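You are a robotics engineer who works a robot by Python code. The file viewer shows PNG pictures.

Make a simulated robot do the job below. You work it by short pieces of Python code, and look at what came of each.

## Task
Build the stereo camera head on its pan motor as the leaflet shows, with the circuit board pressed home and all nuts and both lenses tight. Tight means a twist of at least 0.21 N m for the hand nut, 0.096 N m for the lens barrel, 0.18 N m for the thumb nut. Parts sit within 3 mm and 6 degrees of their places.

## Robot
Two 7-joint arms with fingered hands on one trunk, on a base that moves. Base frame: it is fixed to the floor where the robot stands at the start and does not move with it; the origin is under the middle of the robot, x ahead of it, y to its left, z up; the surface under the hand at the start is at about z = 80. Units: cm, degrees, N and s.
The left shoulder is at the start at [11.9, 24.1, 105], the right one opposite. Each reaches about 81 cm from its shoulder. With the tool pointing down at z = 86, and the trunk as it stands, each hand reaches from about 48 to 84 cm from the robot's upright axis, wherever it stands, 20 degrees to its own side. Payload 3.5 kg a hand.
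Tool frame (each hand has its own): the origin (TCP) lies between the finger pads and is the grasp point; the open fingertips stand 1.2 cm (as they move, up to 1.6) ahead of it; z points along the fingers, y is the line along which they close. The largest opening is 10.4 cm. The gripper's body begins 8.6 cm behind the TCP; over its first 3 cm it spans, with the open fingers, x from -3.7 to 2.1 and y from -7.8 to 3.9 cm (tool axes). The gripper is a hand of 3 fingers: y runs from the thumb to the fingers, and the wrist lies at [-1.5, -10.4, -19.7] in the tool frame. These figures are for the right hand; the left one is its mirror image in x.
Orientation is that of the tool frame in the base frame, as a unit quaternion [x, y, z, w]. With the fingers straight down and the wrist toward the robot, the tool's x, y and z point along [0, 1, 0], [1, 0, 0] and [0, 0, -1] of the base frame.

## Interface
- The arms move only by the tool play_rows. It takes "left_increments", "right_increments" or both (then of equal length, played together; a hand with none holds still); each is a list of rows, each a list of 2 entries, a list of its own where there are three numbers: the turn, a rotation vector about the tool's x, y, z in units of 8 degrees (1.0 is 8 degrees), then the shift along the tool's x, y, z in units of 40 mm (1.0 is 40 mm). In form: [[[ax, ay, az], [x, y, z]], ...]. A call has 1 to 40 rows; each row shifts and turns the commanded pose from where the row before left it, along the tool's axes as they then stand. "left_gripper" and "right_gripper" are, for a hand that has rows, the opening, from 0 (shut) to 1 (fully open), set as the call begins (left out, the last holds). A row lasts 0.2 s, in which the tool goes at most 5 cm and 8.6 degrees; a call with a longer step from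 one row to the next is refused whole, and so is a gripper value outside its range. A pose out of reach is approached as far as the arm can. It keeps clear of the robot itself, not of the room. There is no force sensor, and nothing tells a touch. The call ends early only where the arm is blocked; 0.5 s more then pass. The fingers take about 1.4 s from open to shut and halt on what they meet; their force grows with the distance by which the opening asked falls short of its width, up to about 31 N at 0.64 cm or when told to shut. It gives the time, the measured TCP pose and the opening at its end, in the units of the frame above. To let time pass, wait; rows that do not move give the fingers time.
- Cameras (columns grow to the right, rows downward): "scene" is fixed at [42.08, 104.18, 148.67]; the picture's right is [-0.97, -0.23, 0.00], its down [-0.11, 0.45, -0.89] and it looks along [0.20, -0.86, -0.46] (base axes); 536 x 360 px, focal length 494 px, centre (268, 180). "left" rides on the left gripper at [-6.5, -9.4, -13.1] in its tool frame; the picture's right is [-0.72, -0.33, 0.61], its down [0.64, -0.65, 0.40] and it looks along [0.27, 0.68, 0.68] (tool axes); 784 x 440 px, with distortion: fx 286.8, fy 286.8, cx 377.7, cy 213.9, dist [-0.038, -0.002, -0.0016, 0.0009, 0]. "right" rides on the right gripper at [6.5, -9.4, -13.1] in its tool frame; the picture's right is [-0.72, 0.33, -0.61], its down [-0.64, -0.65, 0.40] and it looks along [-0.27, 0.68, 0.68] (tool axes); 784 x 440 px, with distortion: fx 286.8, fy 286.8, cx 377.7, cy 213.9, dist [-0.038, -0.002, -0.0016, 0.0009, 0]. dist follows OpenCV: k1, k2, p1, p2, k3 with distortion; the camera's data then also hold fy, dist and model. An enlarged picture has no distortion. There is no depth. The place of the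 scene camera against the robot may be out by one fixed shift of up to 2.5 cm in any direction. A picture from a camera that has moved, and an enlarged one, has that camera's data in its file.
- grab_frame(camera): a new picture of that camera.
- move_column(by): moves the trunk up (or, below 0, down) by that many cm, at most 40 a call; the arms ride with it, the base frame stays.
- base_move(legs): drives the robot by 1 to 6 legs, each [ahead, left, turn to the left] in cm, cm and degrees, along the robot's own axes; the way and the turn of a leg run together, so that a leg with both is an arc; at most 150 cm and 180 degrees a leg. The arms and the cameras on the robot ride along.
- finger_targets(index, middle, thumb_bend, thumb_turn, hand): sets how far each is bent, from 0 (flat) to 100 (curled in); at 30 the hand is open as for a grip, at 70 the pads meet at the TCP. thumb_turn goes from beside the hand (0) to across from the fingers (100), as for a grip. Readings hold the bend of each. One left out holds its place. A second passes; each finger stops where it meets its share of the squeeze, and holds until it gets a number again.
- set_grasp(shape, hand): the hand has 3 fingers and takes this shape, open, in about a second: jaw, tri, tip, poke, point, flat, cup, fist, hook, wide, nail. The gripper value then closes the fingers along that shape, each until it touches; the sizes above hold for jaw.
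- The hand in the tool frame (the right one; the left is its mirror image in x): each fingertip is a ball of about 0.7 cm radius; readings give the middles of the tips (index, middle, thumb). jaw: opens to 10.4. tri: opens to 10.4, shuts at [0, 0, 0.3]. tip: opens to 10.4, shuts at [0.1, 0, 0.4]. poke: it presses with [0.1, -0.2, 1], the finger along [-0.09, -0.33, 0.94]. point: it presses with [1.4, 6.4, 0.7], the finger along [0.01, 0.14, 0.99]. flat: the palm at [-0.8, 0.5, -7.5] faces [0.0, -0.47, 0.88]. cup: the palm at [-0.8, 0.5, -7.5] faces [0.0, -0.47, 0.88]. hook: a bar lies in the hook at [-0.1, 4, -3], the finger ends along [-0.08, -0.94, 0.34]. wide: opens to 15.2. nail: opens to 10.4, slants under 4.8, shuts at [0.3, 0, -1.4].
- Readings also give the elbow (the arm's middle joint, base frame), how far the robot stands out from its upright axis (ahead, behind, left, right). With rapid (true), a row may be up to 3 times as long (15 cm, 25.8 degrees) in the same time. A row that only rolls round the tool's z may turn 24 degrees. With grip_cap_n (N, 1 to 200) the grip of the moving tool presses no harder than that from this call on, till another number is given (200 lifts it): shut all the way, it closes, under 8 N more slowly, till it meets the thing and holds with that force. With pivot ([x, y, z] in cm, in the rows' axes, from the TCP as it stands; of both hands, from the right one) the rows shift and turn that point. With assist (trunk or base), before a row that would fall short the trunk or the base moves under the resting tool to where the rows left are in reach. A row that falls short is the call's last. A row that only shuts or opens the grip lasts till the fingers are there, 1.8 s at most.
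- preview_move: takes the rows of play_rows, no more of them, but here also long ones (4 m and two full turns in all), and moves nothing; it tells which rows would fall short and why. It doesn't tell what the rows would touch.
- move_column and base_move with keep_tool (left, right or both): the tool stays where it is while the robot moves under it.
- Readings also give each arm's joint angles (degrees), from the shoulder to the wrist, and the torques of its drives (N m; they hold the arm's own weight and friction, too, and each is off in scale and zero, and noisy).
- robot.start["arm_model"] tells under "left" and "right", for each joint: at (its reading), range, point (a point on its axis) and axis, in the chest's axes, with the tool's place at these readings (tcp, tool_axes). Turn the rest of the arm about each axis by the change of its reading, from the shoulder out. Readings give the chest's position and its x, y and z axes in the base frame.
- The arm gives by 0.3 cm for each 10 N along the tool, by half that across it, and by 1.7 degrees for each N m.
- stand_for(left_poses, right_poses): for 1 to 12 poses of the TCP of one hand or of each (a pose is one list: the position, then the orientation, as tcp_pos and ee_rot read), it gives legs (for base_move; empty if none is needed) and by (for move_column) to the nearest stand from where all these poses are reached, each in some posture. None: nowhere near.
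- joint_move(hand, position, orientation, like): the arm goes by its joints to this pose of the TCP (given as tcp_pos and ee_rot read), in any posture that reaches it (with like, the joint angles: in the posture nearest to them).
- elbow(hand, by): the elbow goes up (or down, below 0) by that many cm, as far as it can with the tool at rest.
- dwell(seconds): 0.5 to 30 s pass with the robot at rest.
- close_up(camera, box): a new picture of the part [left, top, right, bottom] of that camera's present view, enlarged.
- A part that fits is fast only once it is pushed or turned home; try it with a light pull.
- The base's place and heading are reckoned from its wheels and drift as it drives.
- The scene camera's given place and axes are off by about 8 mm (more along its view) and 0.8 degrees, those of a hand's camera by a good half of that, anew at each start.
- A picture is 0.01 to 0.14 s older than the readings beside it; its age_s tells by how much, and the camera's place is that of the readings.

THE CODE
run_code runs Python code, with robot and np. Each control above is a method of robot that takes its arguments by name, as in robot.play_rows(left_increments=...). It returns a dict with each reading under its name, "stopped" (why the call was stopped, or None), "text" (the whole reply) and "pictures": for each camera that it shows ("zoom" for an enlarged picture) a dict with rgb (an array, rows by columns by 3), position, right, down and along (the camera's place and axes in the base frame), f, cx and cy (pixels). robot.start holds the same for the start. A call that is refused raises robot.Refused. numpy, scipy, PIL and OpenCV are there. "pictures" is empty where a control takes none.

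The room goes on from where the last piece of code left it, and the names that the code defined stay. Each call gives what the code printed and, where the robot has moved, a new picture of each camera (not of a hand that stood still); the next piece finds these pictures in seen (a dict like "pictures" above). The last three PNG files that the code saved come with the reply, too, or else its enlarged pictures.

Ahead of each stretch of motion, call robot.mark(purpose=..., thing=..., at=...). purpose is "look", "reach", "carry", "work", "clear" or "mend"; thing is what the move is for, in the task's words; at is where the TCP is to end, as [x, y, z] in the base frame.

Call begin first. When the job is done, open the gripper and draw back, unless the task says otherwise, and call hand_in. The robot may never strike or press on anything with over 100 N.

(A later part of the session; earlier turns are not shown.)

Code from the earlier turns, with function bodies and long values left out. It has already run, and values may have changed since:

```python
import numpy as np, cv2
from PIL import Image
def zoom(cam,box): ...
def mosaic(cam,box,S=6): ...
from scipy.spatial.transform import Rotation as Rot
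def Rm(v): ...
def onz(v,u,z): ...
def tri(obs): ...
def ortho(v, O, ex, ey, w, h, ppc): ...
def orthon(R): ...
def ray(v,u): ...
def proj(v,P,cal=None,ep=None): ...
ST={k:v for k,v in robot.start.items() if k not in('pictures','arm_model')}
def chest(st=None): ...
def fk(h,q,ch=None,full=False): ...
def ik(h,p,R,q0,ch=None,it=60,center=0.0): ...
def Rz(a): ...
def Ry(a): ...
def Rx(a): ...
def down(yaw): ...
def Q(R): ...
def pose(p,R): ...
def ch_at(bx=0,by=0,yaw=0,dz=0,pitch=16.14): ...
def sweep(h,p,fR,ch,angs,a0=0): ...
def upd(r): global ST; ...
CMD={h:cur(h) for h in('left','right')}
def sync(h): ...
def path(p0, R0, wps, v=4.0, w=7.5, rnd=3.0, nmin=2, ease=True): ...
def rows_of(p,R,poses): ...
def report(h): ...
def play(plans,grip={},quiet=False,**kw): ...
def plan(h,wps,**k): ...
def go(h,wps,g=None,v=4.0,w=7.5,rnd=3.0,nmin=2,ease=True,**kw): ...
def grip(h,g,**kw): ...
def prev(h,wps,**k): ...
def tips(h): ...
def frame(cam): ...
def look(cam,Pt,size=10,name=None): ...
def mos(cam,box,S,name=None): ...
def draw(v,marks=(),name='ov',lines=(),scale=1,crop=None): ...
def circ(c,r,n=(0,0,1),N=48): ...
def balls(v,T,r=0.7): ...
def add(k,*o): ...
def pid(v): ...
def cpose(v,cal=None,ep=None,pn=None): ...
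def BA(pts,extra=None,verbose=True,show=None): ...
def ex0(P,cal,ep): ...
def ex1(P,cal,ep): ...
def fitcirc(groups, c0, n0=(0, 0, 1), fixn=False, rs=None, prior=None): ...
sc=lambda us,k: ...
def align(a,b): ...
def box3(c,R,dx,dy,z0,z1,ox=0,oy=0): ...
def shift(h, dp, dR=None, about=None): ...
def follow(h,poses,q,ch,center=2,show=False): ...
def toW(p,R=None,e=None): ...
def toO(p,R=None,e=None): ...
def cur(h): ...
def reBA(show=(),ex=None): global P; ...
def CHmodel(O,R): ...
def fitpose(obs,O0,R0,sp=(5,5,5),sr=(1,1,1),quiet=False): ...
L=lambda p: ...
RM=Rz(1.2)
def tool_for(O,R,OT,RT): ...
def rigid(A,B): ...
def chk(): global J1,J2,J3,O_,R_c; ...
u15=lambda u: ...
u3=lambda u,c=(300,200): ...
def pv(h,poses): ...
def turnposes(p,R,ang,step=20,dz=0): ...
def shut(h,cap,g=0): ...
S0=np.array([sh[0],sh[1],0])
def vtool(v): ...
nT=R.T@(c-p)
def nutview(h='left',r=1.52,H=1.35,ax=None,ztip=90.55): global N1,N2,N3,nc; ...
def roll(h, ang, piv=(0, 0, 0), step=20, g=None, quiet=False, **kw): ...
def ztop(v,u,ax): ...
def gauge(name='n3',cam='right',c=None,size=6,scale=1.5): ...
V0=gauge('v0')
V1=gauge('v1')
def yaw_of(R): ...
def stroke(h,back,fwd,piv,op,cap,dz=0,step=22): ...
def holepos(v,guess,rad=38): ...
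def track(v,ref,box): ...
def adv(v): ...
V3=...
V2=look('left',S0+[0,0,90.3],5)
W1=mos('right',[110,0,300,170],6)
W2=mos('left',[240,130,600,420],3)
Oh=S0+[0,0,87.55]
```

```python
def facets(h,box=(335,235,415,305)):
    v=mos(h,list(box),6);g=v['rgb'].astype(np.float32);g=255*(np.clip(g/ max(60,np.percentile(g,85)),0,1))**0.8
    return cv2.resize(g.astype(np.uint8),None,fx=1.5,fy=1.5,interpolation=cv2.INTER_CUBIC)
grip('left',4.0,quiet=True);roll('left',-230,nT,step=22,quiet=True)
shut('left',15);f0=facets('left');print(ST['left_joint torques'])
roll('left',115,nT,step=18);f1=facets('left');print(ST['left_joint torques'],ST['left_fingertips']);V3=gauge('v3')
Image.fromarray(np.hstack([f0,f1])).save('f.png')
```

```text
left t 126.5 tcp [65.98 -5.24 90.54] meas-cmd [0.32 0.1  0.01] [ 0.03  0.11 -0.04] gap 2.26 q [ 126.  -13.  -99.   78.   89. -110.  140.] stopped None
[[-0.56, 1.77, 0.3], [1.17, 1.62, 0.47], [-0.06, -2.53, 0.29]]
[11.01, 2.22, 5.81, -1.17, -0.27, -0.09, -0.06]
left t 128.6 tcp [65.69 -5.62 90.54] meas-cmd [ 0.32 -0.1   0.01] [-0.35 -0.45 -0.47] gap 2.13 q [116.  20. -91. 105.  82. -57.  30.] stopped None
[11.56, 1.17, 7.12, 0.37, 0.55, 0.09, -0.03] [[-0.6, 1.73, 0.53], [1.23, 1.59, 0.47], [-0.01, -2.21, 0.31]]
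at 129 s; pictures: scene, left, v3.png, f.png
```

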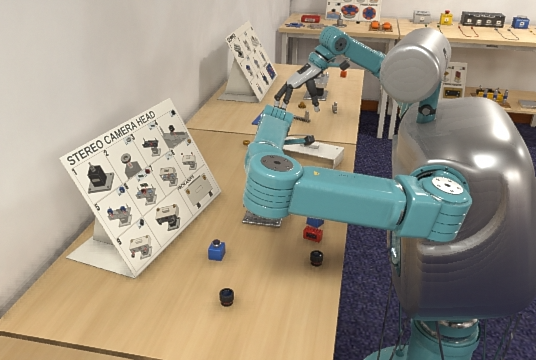

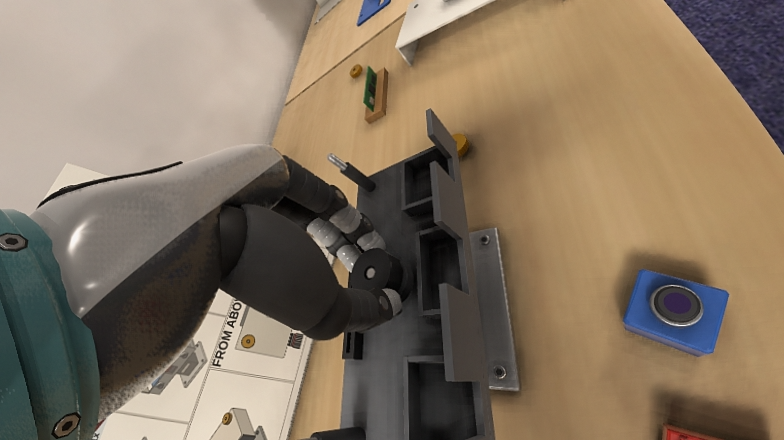

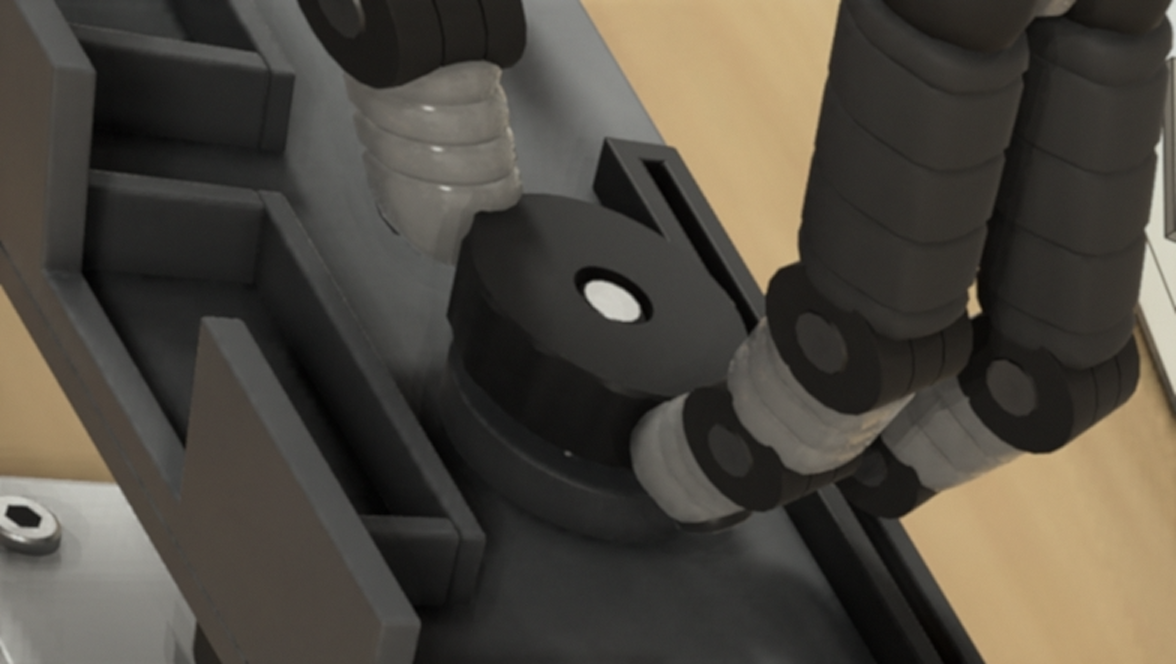

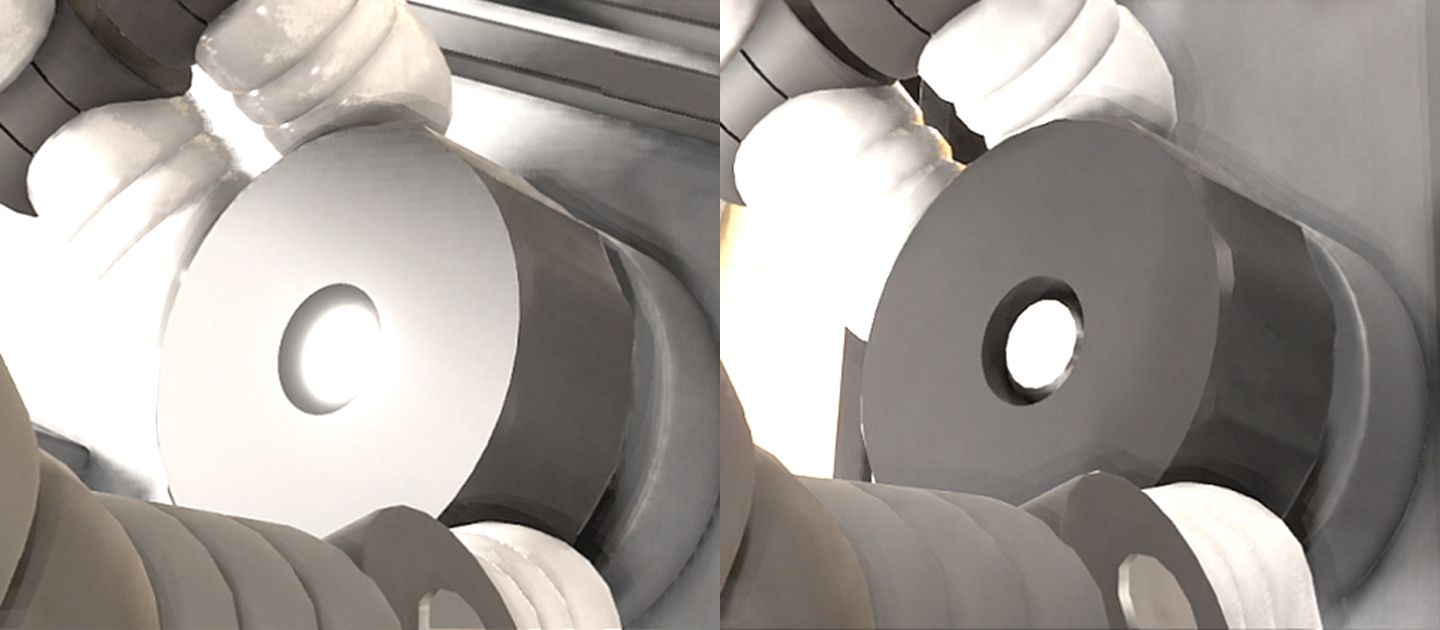

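```python
def facets(h,box=(335,235,415,305)):
    v=mos(h,list(box),6);g=cv2.cvtColor(v['rgb'],cv2.COLOR_RGB2GRAY)
    g=cv2.createCLAHE(4.0,(3,3)).apply(g)
    return cv2.resize(g,None,fx=1.5,fy=1.5,interpolation=cv2.INTER_CUBIC)
f1=facets('left')
roll('left',115,nT,step=18);f2=facets('left');print(ST['left_joint torques'],ST['left_fingertips']);V3=gauge('v3')
Image.fromarray(np.hstack([f1,f2])).save('f.png')
```

```text
left t 130.7 tcp [65.45 -5.29 90.46] meas-cmd [ 0.12 -0.11 -0.07] [-0.01  0.16 -0.24] gap 2.14 q [ 112.  -16.  -85.   33.  122. -116. -117.] stopped None
[12.95, 2.25, 3.21, 0.27, 0.08, -1.14, 0.08] [[-0.59, 1.63, 0.37], [1.23, 1.59, 0.47], [0.1, -2.25, 0.28]]
at 131 s; pictures: scene, left, v3.png, f.png
```

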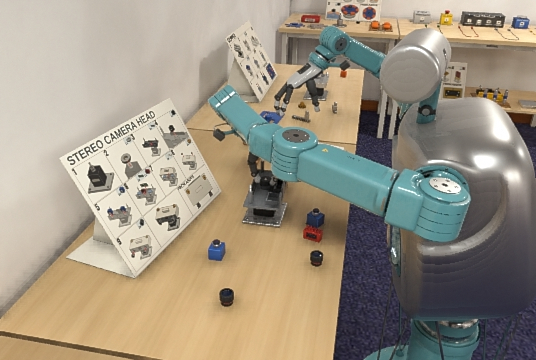

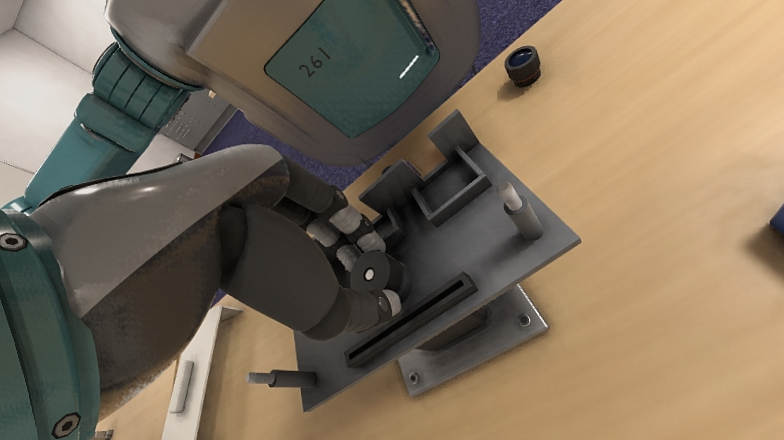

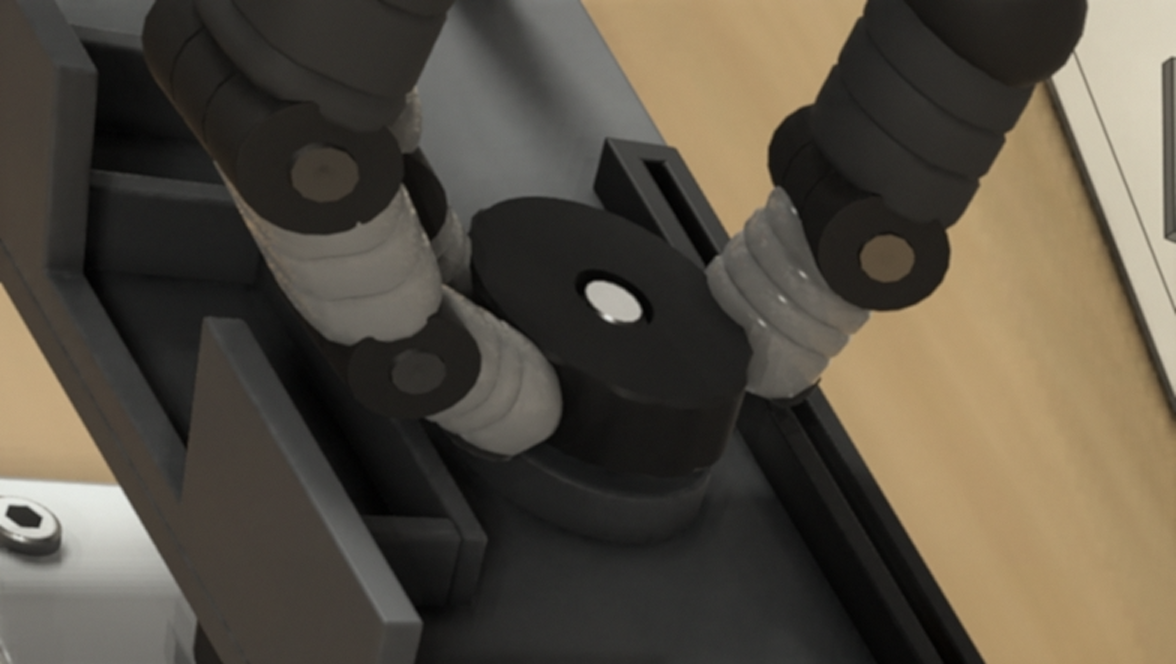

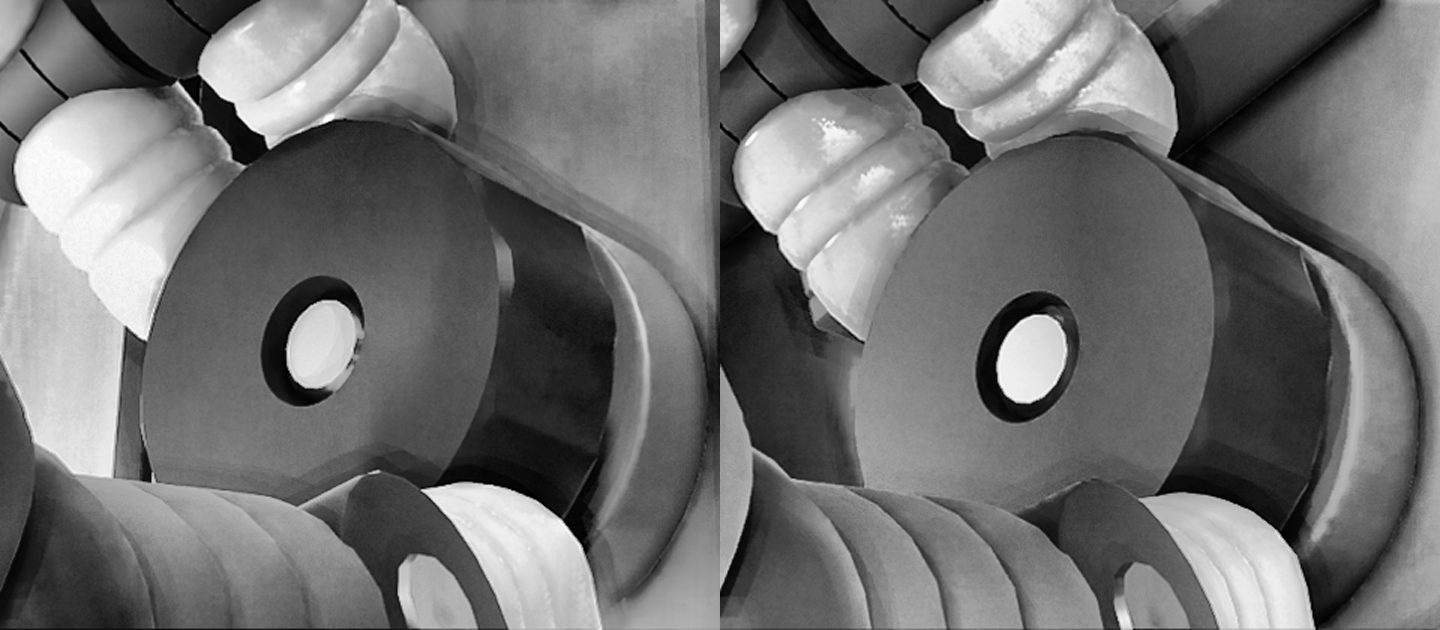

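```python
grip('left',4.0,quiet=True);roll('left',-165,nT,step=22,quiet=True)
shut('left',20);f0=facets('left');print(ST['left_joint torques'])
roll('left',75,nT,step=12);f1=facets('left');print(ST['left_joint torques'],ST['left_fingertips']);V3=gauge('v3')
Image.fromarray(np.hstack([f0,f1])).save('f.png')
```

```text
left t 135.7 tcp [65.71 -5.51 90.57] meas-cmd [0.17 0.01 0.04] [-0.24  0.1   0.  ] gap 2.44 q [ 144.    3. -115.  108.   81.  -60.   99.] stopped None
[[-0.63, 1.88, 0.42], [1.07, 1.82, 0.42], [0.02, -2.1, 0.31]]
[9.47, 3.38, 4.74, -2.45, -0.58, 0.0, -0.04]
left t 137.8 tcp [65.53 -5.46 90.59] meas-cmd [0.23 0.   0.06] [-0.34 -0.01  0.14] gap 2.13 q [ 123.   19. -100.   96.  114.  -47.  -14.] stopped None
[11.7, -0.13, 7.45, -0.23, 0.66, 0.73, 0.04] [[-0.43, 1.76, 0.38], [1.24, 1.68, 0.42], [0.08, -2.1, 0.29]]
at 138 s; pictures: scene, left, v3.png, f.png
```

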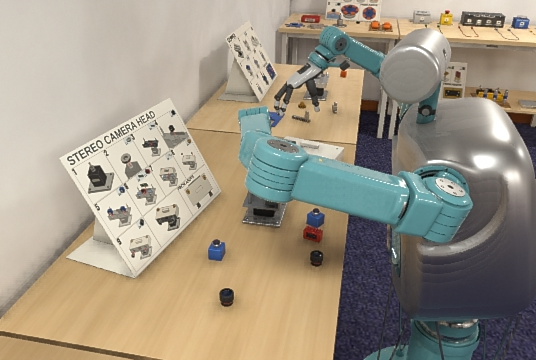

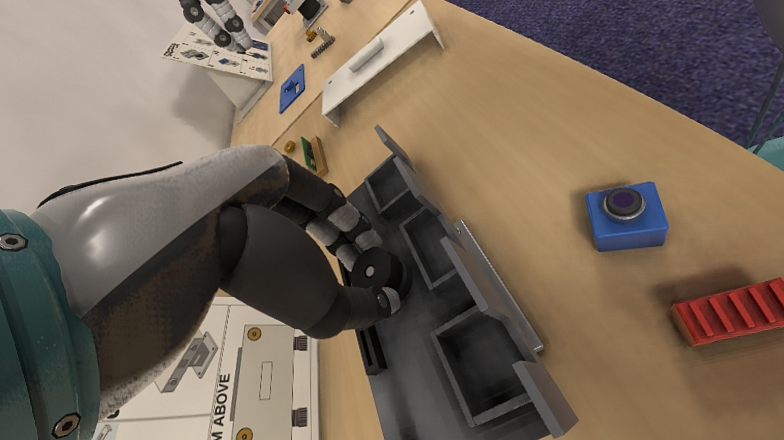

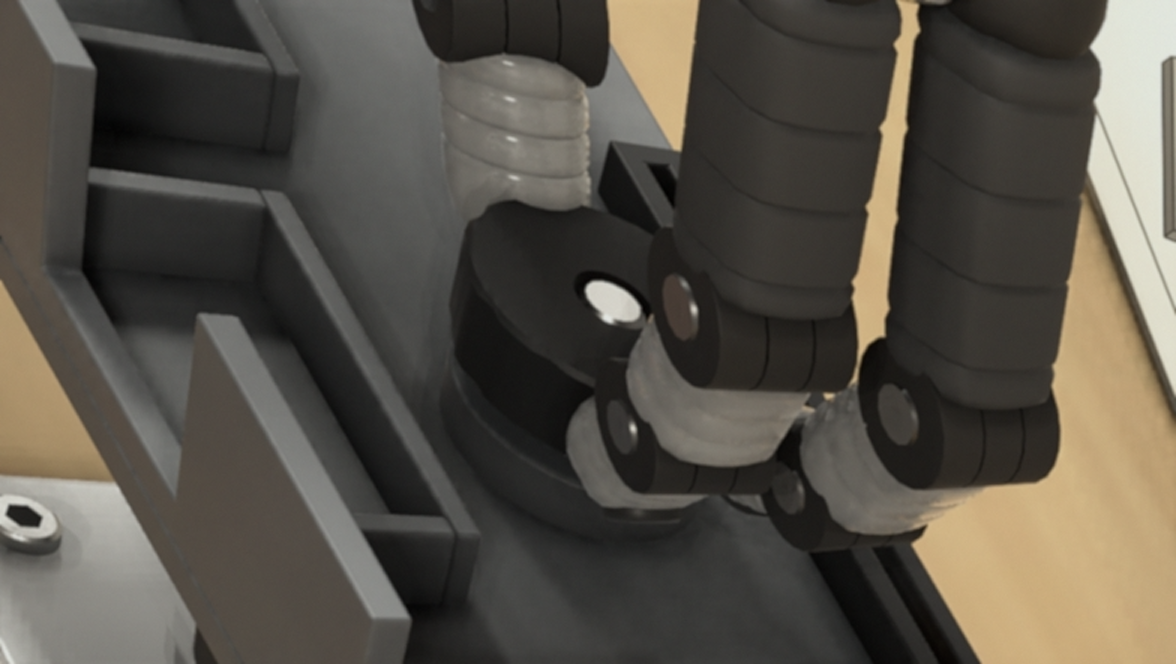

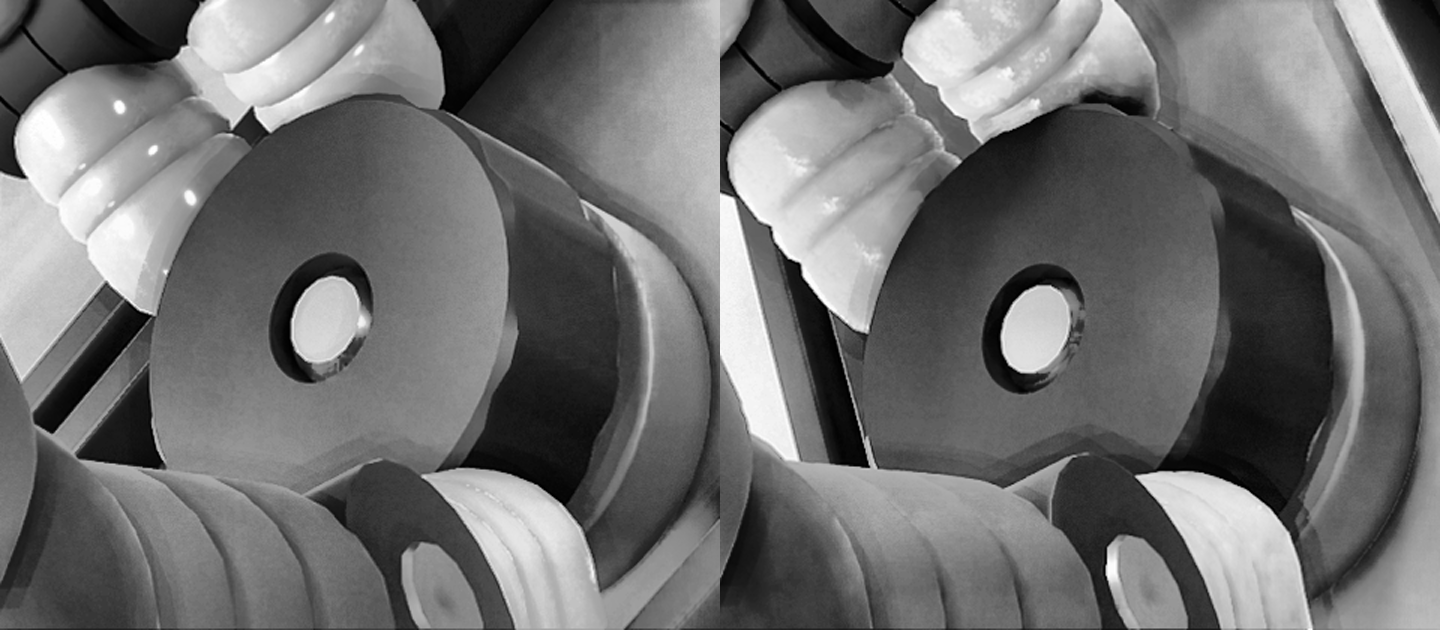

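```python
def jac(h):
    pp,RR,J=fk(h,ST[h+'_joint angles'],full=True)
    return np.array([np.r_[np.cross(a,pp-o)/100,a] for o,a in J]),RR
roll('left',20,nT,step=7);f2=facets('left');print(ST['left_joint torques'],ST['left_fingertips']);V3=gauge('v3')
print(jac('left')[0].round(2))
Image.fromarray(np.hstack([f1,f2])).save('f.png')
```

```text
left t 139.0 tcp [65.52 -5.42 90.58] meas-cmd [ 0.25 -0.02  0.05] [-0.2   0.26  0.05] gap 2.12 q [116.  15. -92.  84. 122. -62. -42.] stopped None
[12.91, -0.4, 6.81, 0.83, 1.04, -0.09, 0.03] [[-0.42, 1.93, 0.49], [1.24, 1.68, 0.42], [-0.02, -2.12, 0.27]]
[[ 0.14 -0.    0.38  0.   -1.   -0.  ]
 [ 0.29  0.35  0.05 -0.16 -0.    0.99]
 [-0.01 -0.19  0.38 -0.95 -0.27 -0.15]
 [-0.35 -0.06 -0.05  0.15  0.03 -0.99]
 [-0.19 -0.07  0.07 -0.36  0.93 -0.03]
 [ 0.1  -0.19  0.07 -0.86 -0.32  0.4 ]
 [-0.04 -0.    0.01  0.16  0.58  0.8 ]]
at 139 s; pictures: scene, left, v3.png, f.png
```

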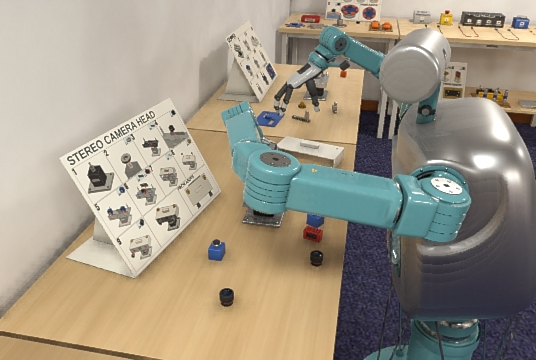

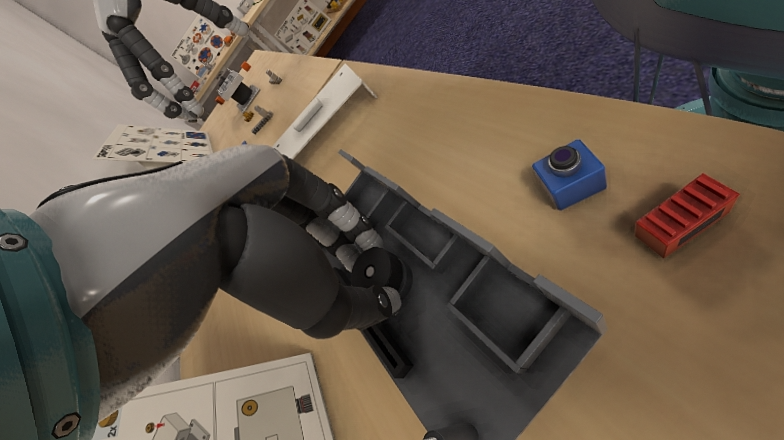

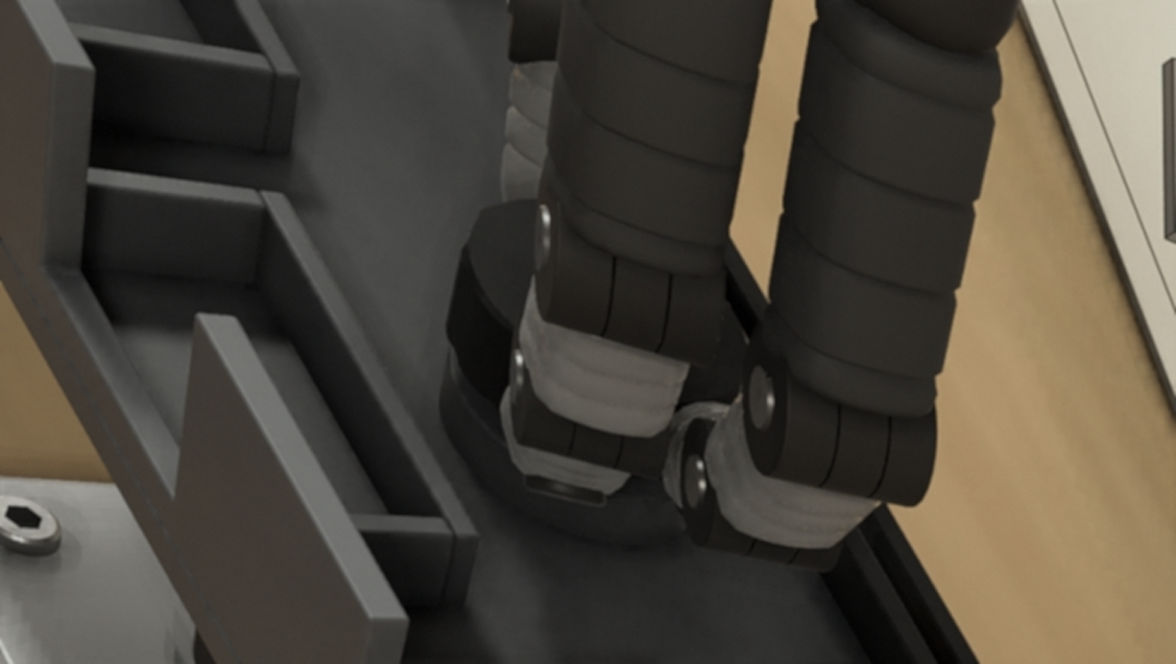

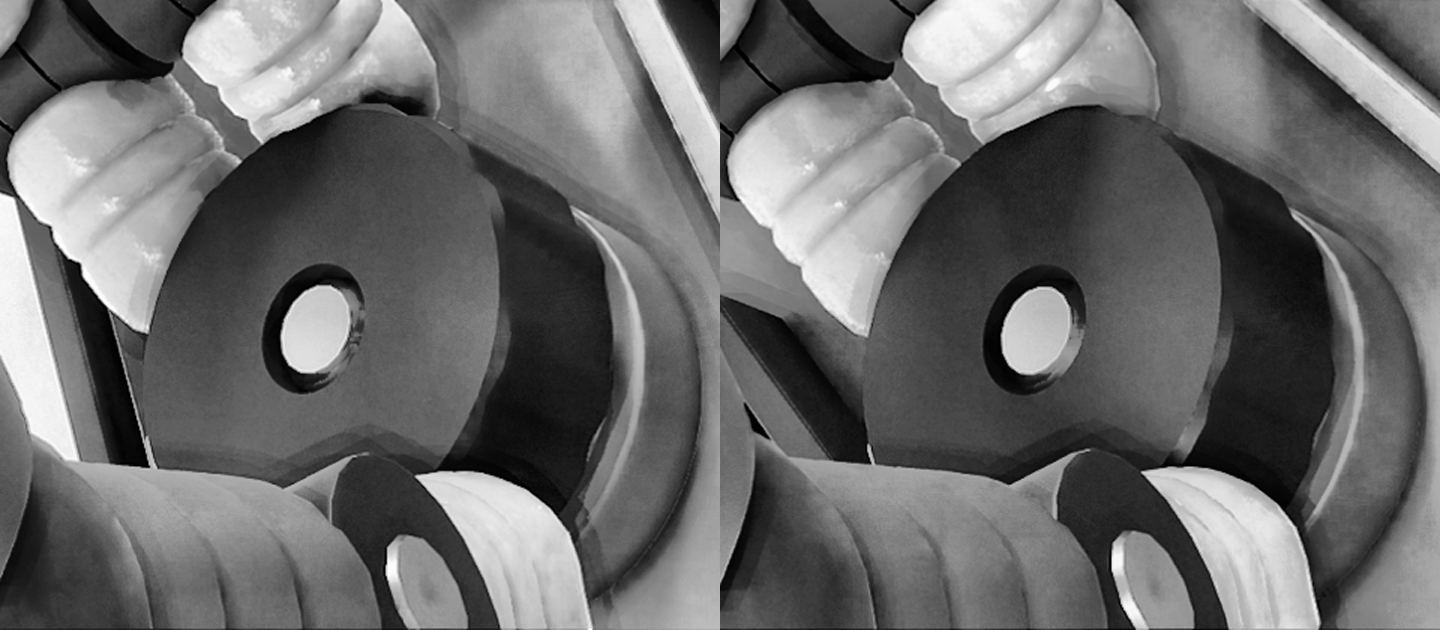

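```python
roll('left',65,nT,step=12);f3=facets('left');print(ST['left_joint torques'],ST['left_fingertips']);V3=gauge('v3')
Image.fromarray(np.hstack([f2,f3])).save('f.png')
```

```text
left t 140.7 tcp [65.5  -5.31 90.56] meas-cmd [ 0.18 -0.12  0.03] [-0.51  0.28  0.69] gap 2.05 q [ 112.  -12.  -87.   38.  127. -111. -111.] stopped None
[13.6, 0.31, 3.67, 1.66, 0.75, -1.38, -0.04] [[-0.52, 1.71, 0.37], [1.12, 1.6, 0.31], [-0.33, -2.17, 0.33]]
at 141 s; pictures: scene, left, v3.png, f.png
```

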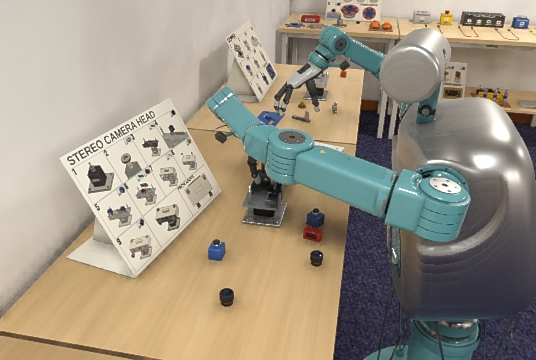

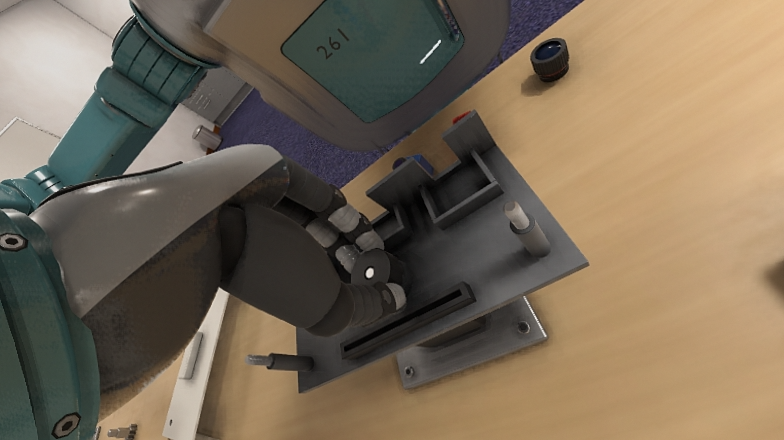

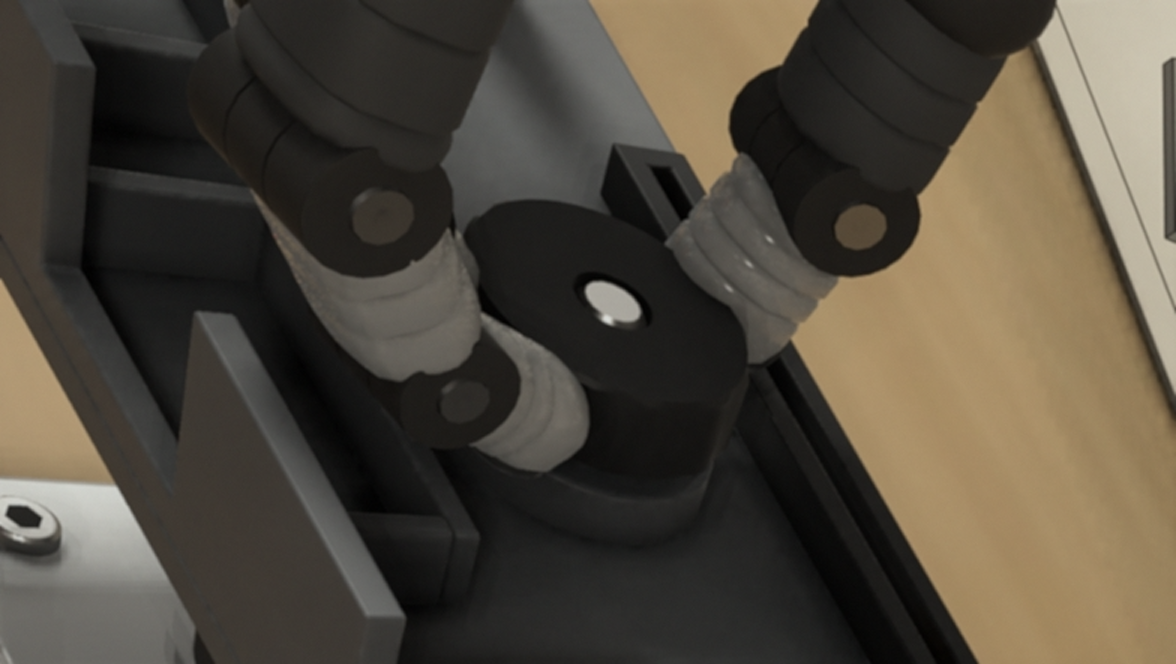

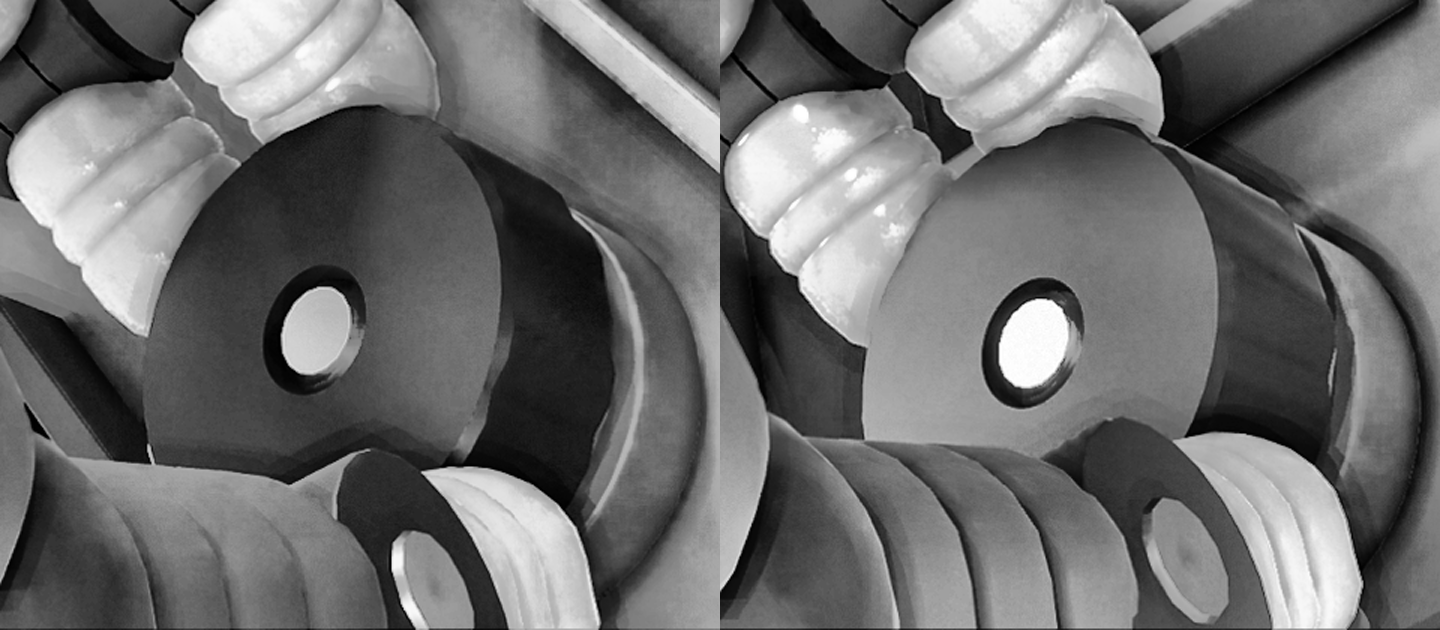

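```python
def rot_err(h): p,R=cur(h);return np.degrees(Rot.from_matrix(CMD[h][1].T@R).as_rotvec())
tqa=np.array(ST['left_joint torques']);print(rot_err('left'))
grip('left',4.0,quiet=True);tqb=np.array(ST['left_joint torques']);print('dtq',tqa-tqb,rot_err('left'))
roll('left',-112,nT,step=22,quiet=True)
c=CMD['left'];play({'left':[(c[0]+[0,0,-0.13],c[1]),(c[0]+[0,0,-0.27],c[1])]});print(yaw_of(c[1]))
Va=gauge('va');shut('left',200);tq0=np.array(ST['left_joint torques']);print(tq0,rot_err('left'));f0=facets('left')
roll('left',15,nT,step=6);print(np.array(ST['left_joint torques'])-tq0,rot_err('left'),ST['left_fingertips']);f1=facets('left');V3=gauge('v3')
Image.fromarray(np.hstack([f0,f1])).save('f.png')
```

```text
[-0.37  0.46 -0.69]
dtq [ 0.35 -1.04 -0.51  1.53  0.31 -1.1  -0.04] [ 0.    0.   -0.12]
left t 144.8 tcp [65.54 -5.51 90.37] meas-cmd [0.16 0.01 0.11] [ 0.11  0.03 -0.08] gap 4.08 q [ 138.   15. -116.  106.   96.  -35.   34.] stopped None
-58.03077129924569
left t 146.0 tcp [65.59 -5.58 90.34] meas-cmd [ 0.21 -0.06  0.08] [ 0.11  0.03 -0.08] gap 2.46 q [ 138.   15. -116.  106.   96.  -35.   34.] stopped None
[[-0.57, 1.8, 0.4], [1.13, 1.78, 0.45], [-0.07, -2.19, 0.23]]
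[10.4   1.9   5.18 -1.9  -0.28  0.29 -0.01] [0.11 0.03 0.08]
left t 147.3 tcp [65.09 -5.74 90.31] meas-cmd [-0.23 -0.24  0.05] [-0.13  0.1  -0.34] gap 1.99 q [ 130.   18. -108.  101.  107.  -40.    6.] stopped None
[ 2.91  4.14 -0.34 -3.36 -1.15 -0.7  -0.46] [-0.1  -0.13  0.34] [[-0.22, 1.57, 0.45], [1.13, 1.78, 0.45], [-0.62, -1.73, 0.25]]
at 147 s; pictures: scene, left, va.png, v3.png, f.png
```

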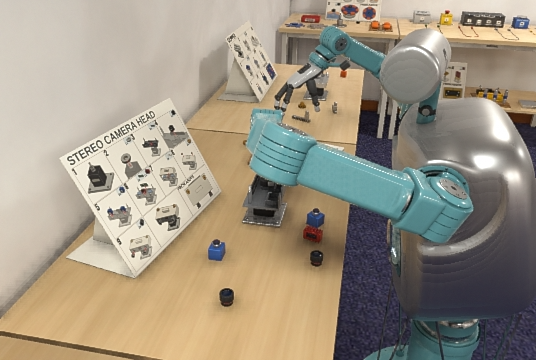

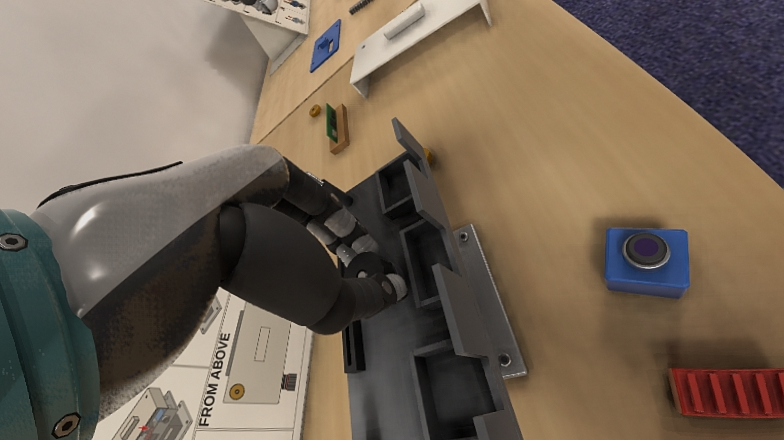

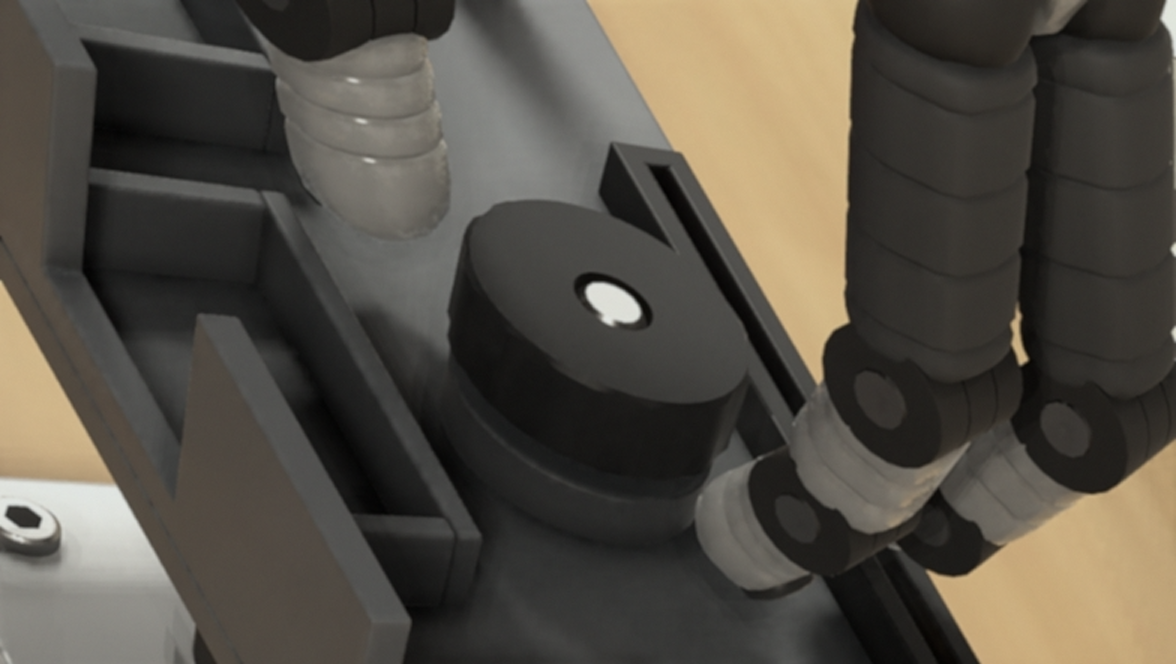

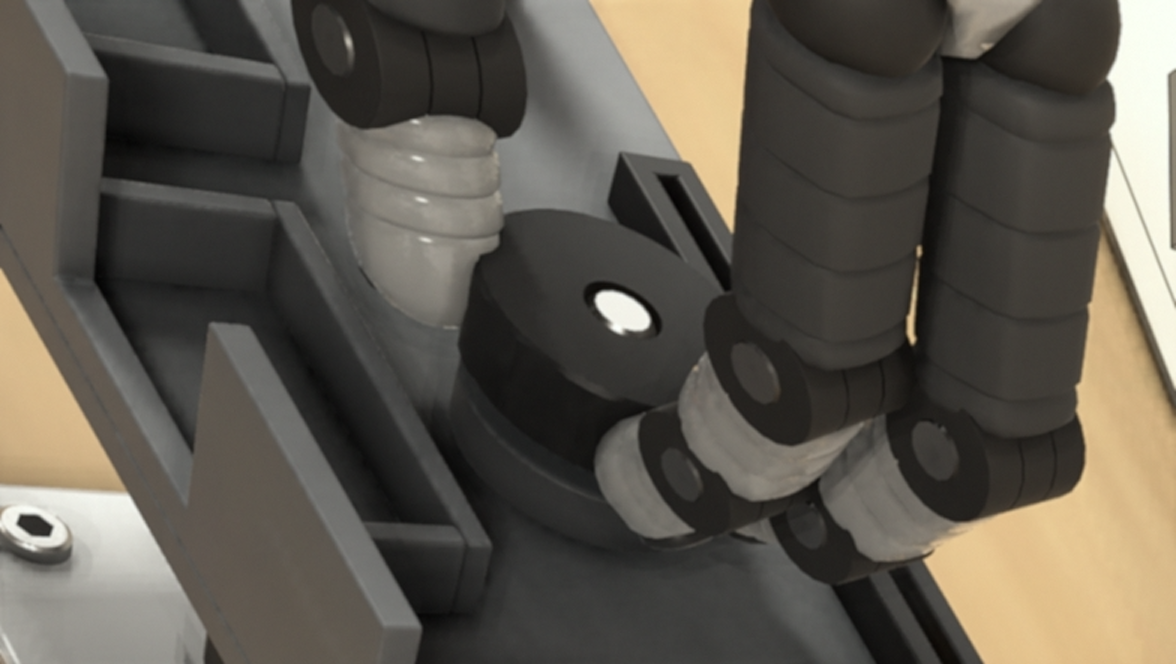

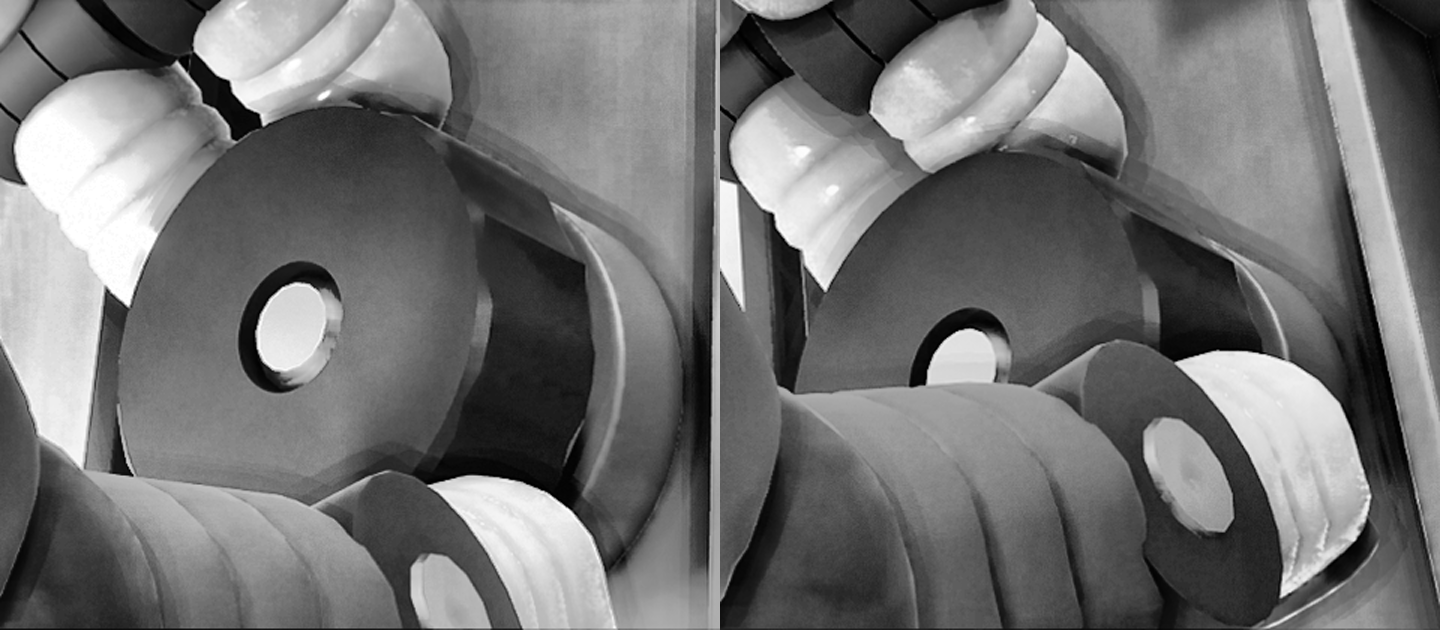

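```python
def tq(h,n=1): return np.array(ST[h+'_joint torques'])
def wrench(h,dt,about=None):
    Jm,RR=jac(h);sig=np.array([.35,.35,.3,.25,.12,.12,.04])
    if about is not None:
        d=(toO(about)-np.array(ST[h+'_tcp_pos']))/100;Jm=Jm.copy();Jm[:,:3]+=np.cross(Jm[:,3:],d)
    A=Jm/sig[:,None];Pr=np.diag([1/30,1/30,1/30,1/.15,1/.15,1/1.0])
    Pr=Pr@np.block([[RR.T,np.zeros((3,3))],[np.zeros((3,3)),RR.T]])
    C=np.linalg.inv(A.T@A+Pr.T@Pr);w=C@A.T@(dt/sig);z=np.r_[0,0,0,RR[:,2]]
    print('F',w[:3],'M',w[3:],'twist about tool z %.2f +- %.2f'%(w@z,np.sqrt(z@C@z)),'res',dt-Jm@w)
    return w
tqa=tq('left');grip('left',4.2);tqb=tq('left');print(tqa-tqb,rot_err('left'))
w=wrench('left',tqa-tqb,S0+[0,0,90]);Vb=gauge('vb')
def enh(v,box,s=3):
    g=cv2.cvtColor(v['rgb'],cv2.COLOR_RGB2GRAY)[box[1]:box[3],box[0]:box[2]].astype(np.float32);g=np.clip((g-10)/60,0,1)*255
    return cv2.resize(g.astype(np.uint8),None,fx=s,fy=s,interpolation=cv2.INTER_CUBIC)
Image.fromarray(np.hstack([enh(Va,(285,120,520,370)),enh(Vb,(285,120,520,370))])).save('f.png')
```

```text
left t 148.6 tcp [65.55 -5.43 90.29] meas-cmd [0.22 0.06 0.03] [ 0.03 -0.23  0.  ] gap 4.44 q [ 130.   18. -108.  101.  107.  -40.    6.] stopped None
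[ 1.21  4.92 -1.53 -3.84 -1.34 -1.06 -0.53] [-0.03  0.23 -0.  ]
F [8.08 8.33 2.26] M [-0.09  0.19 -0.29] twist about tool z 0.29 +- 0.10 res [-0.62  0.26  0.28 -0.34  0.18 -0.03 -0.02]
at 149 s; pictures: scene, left, vb.png, f.png
```

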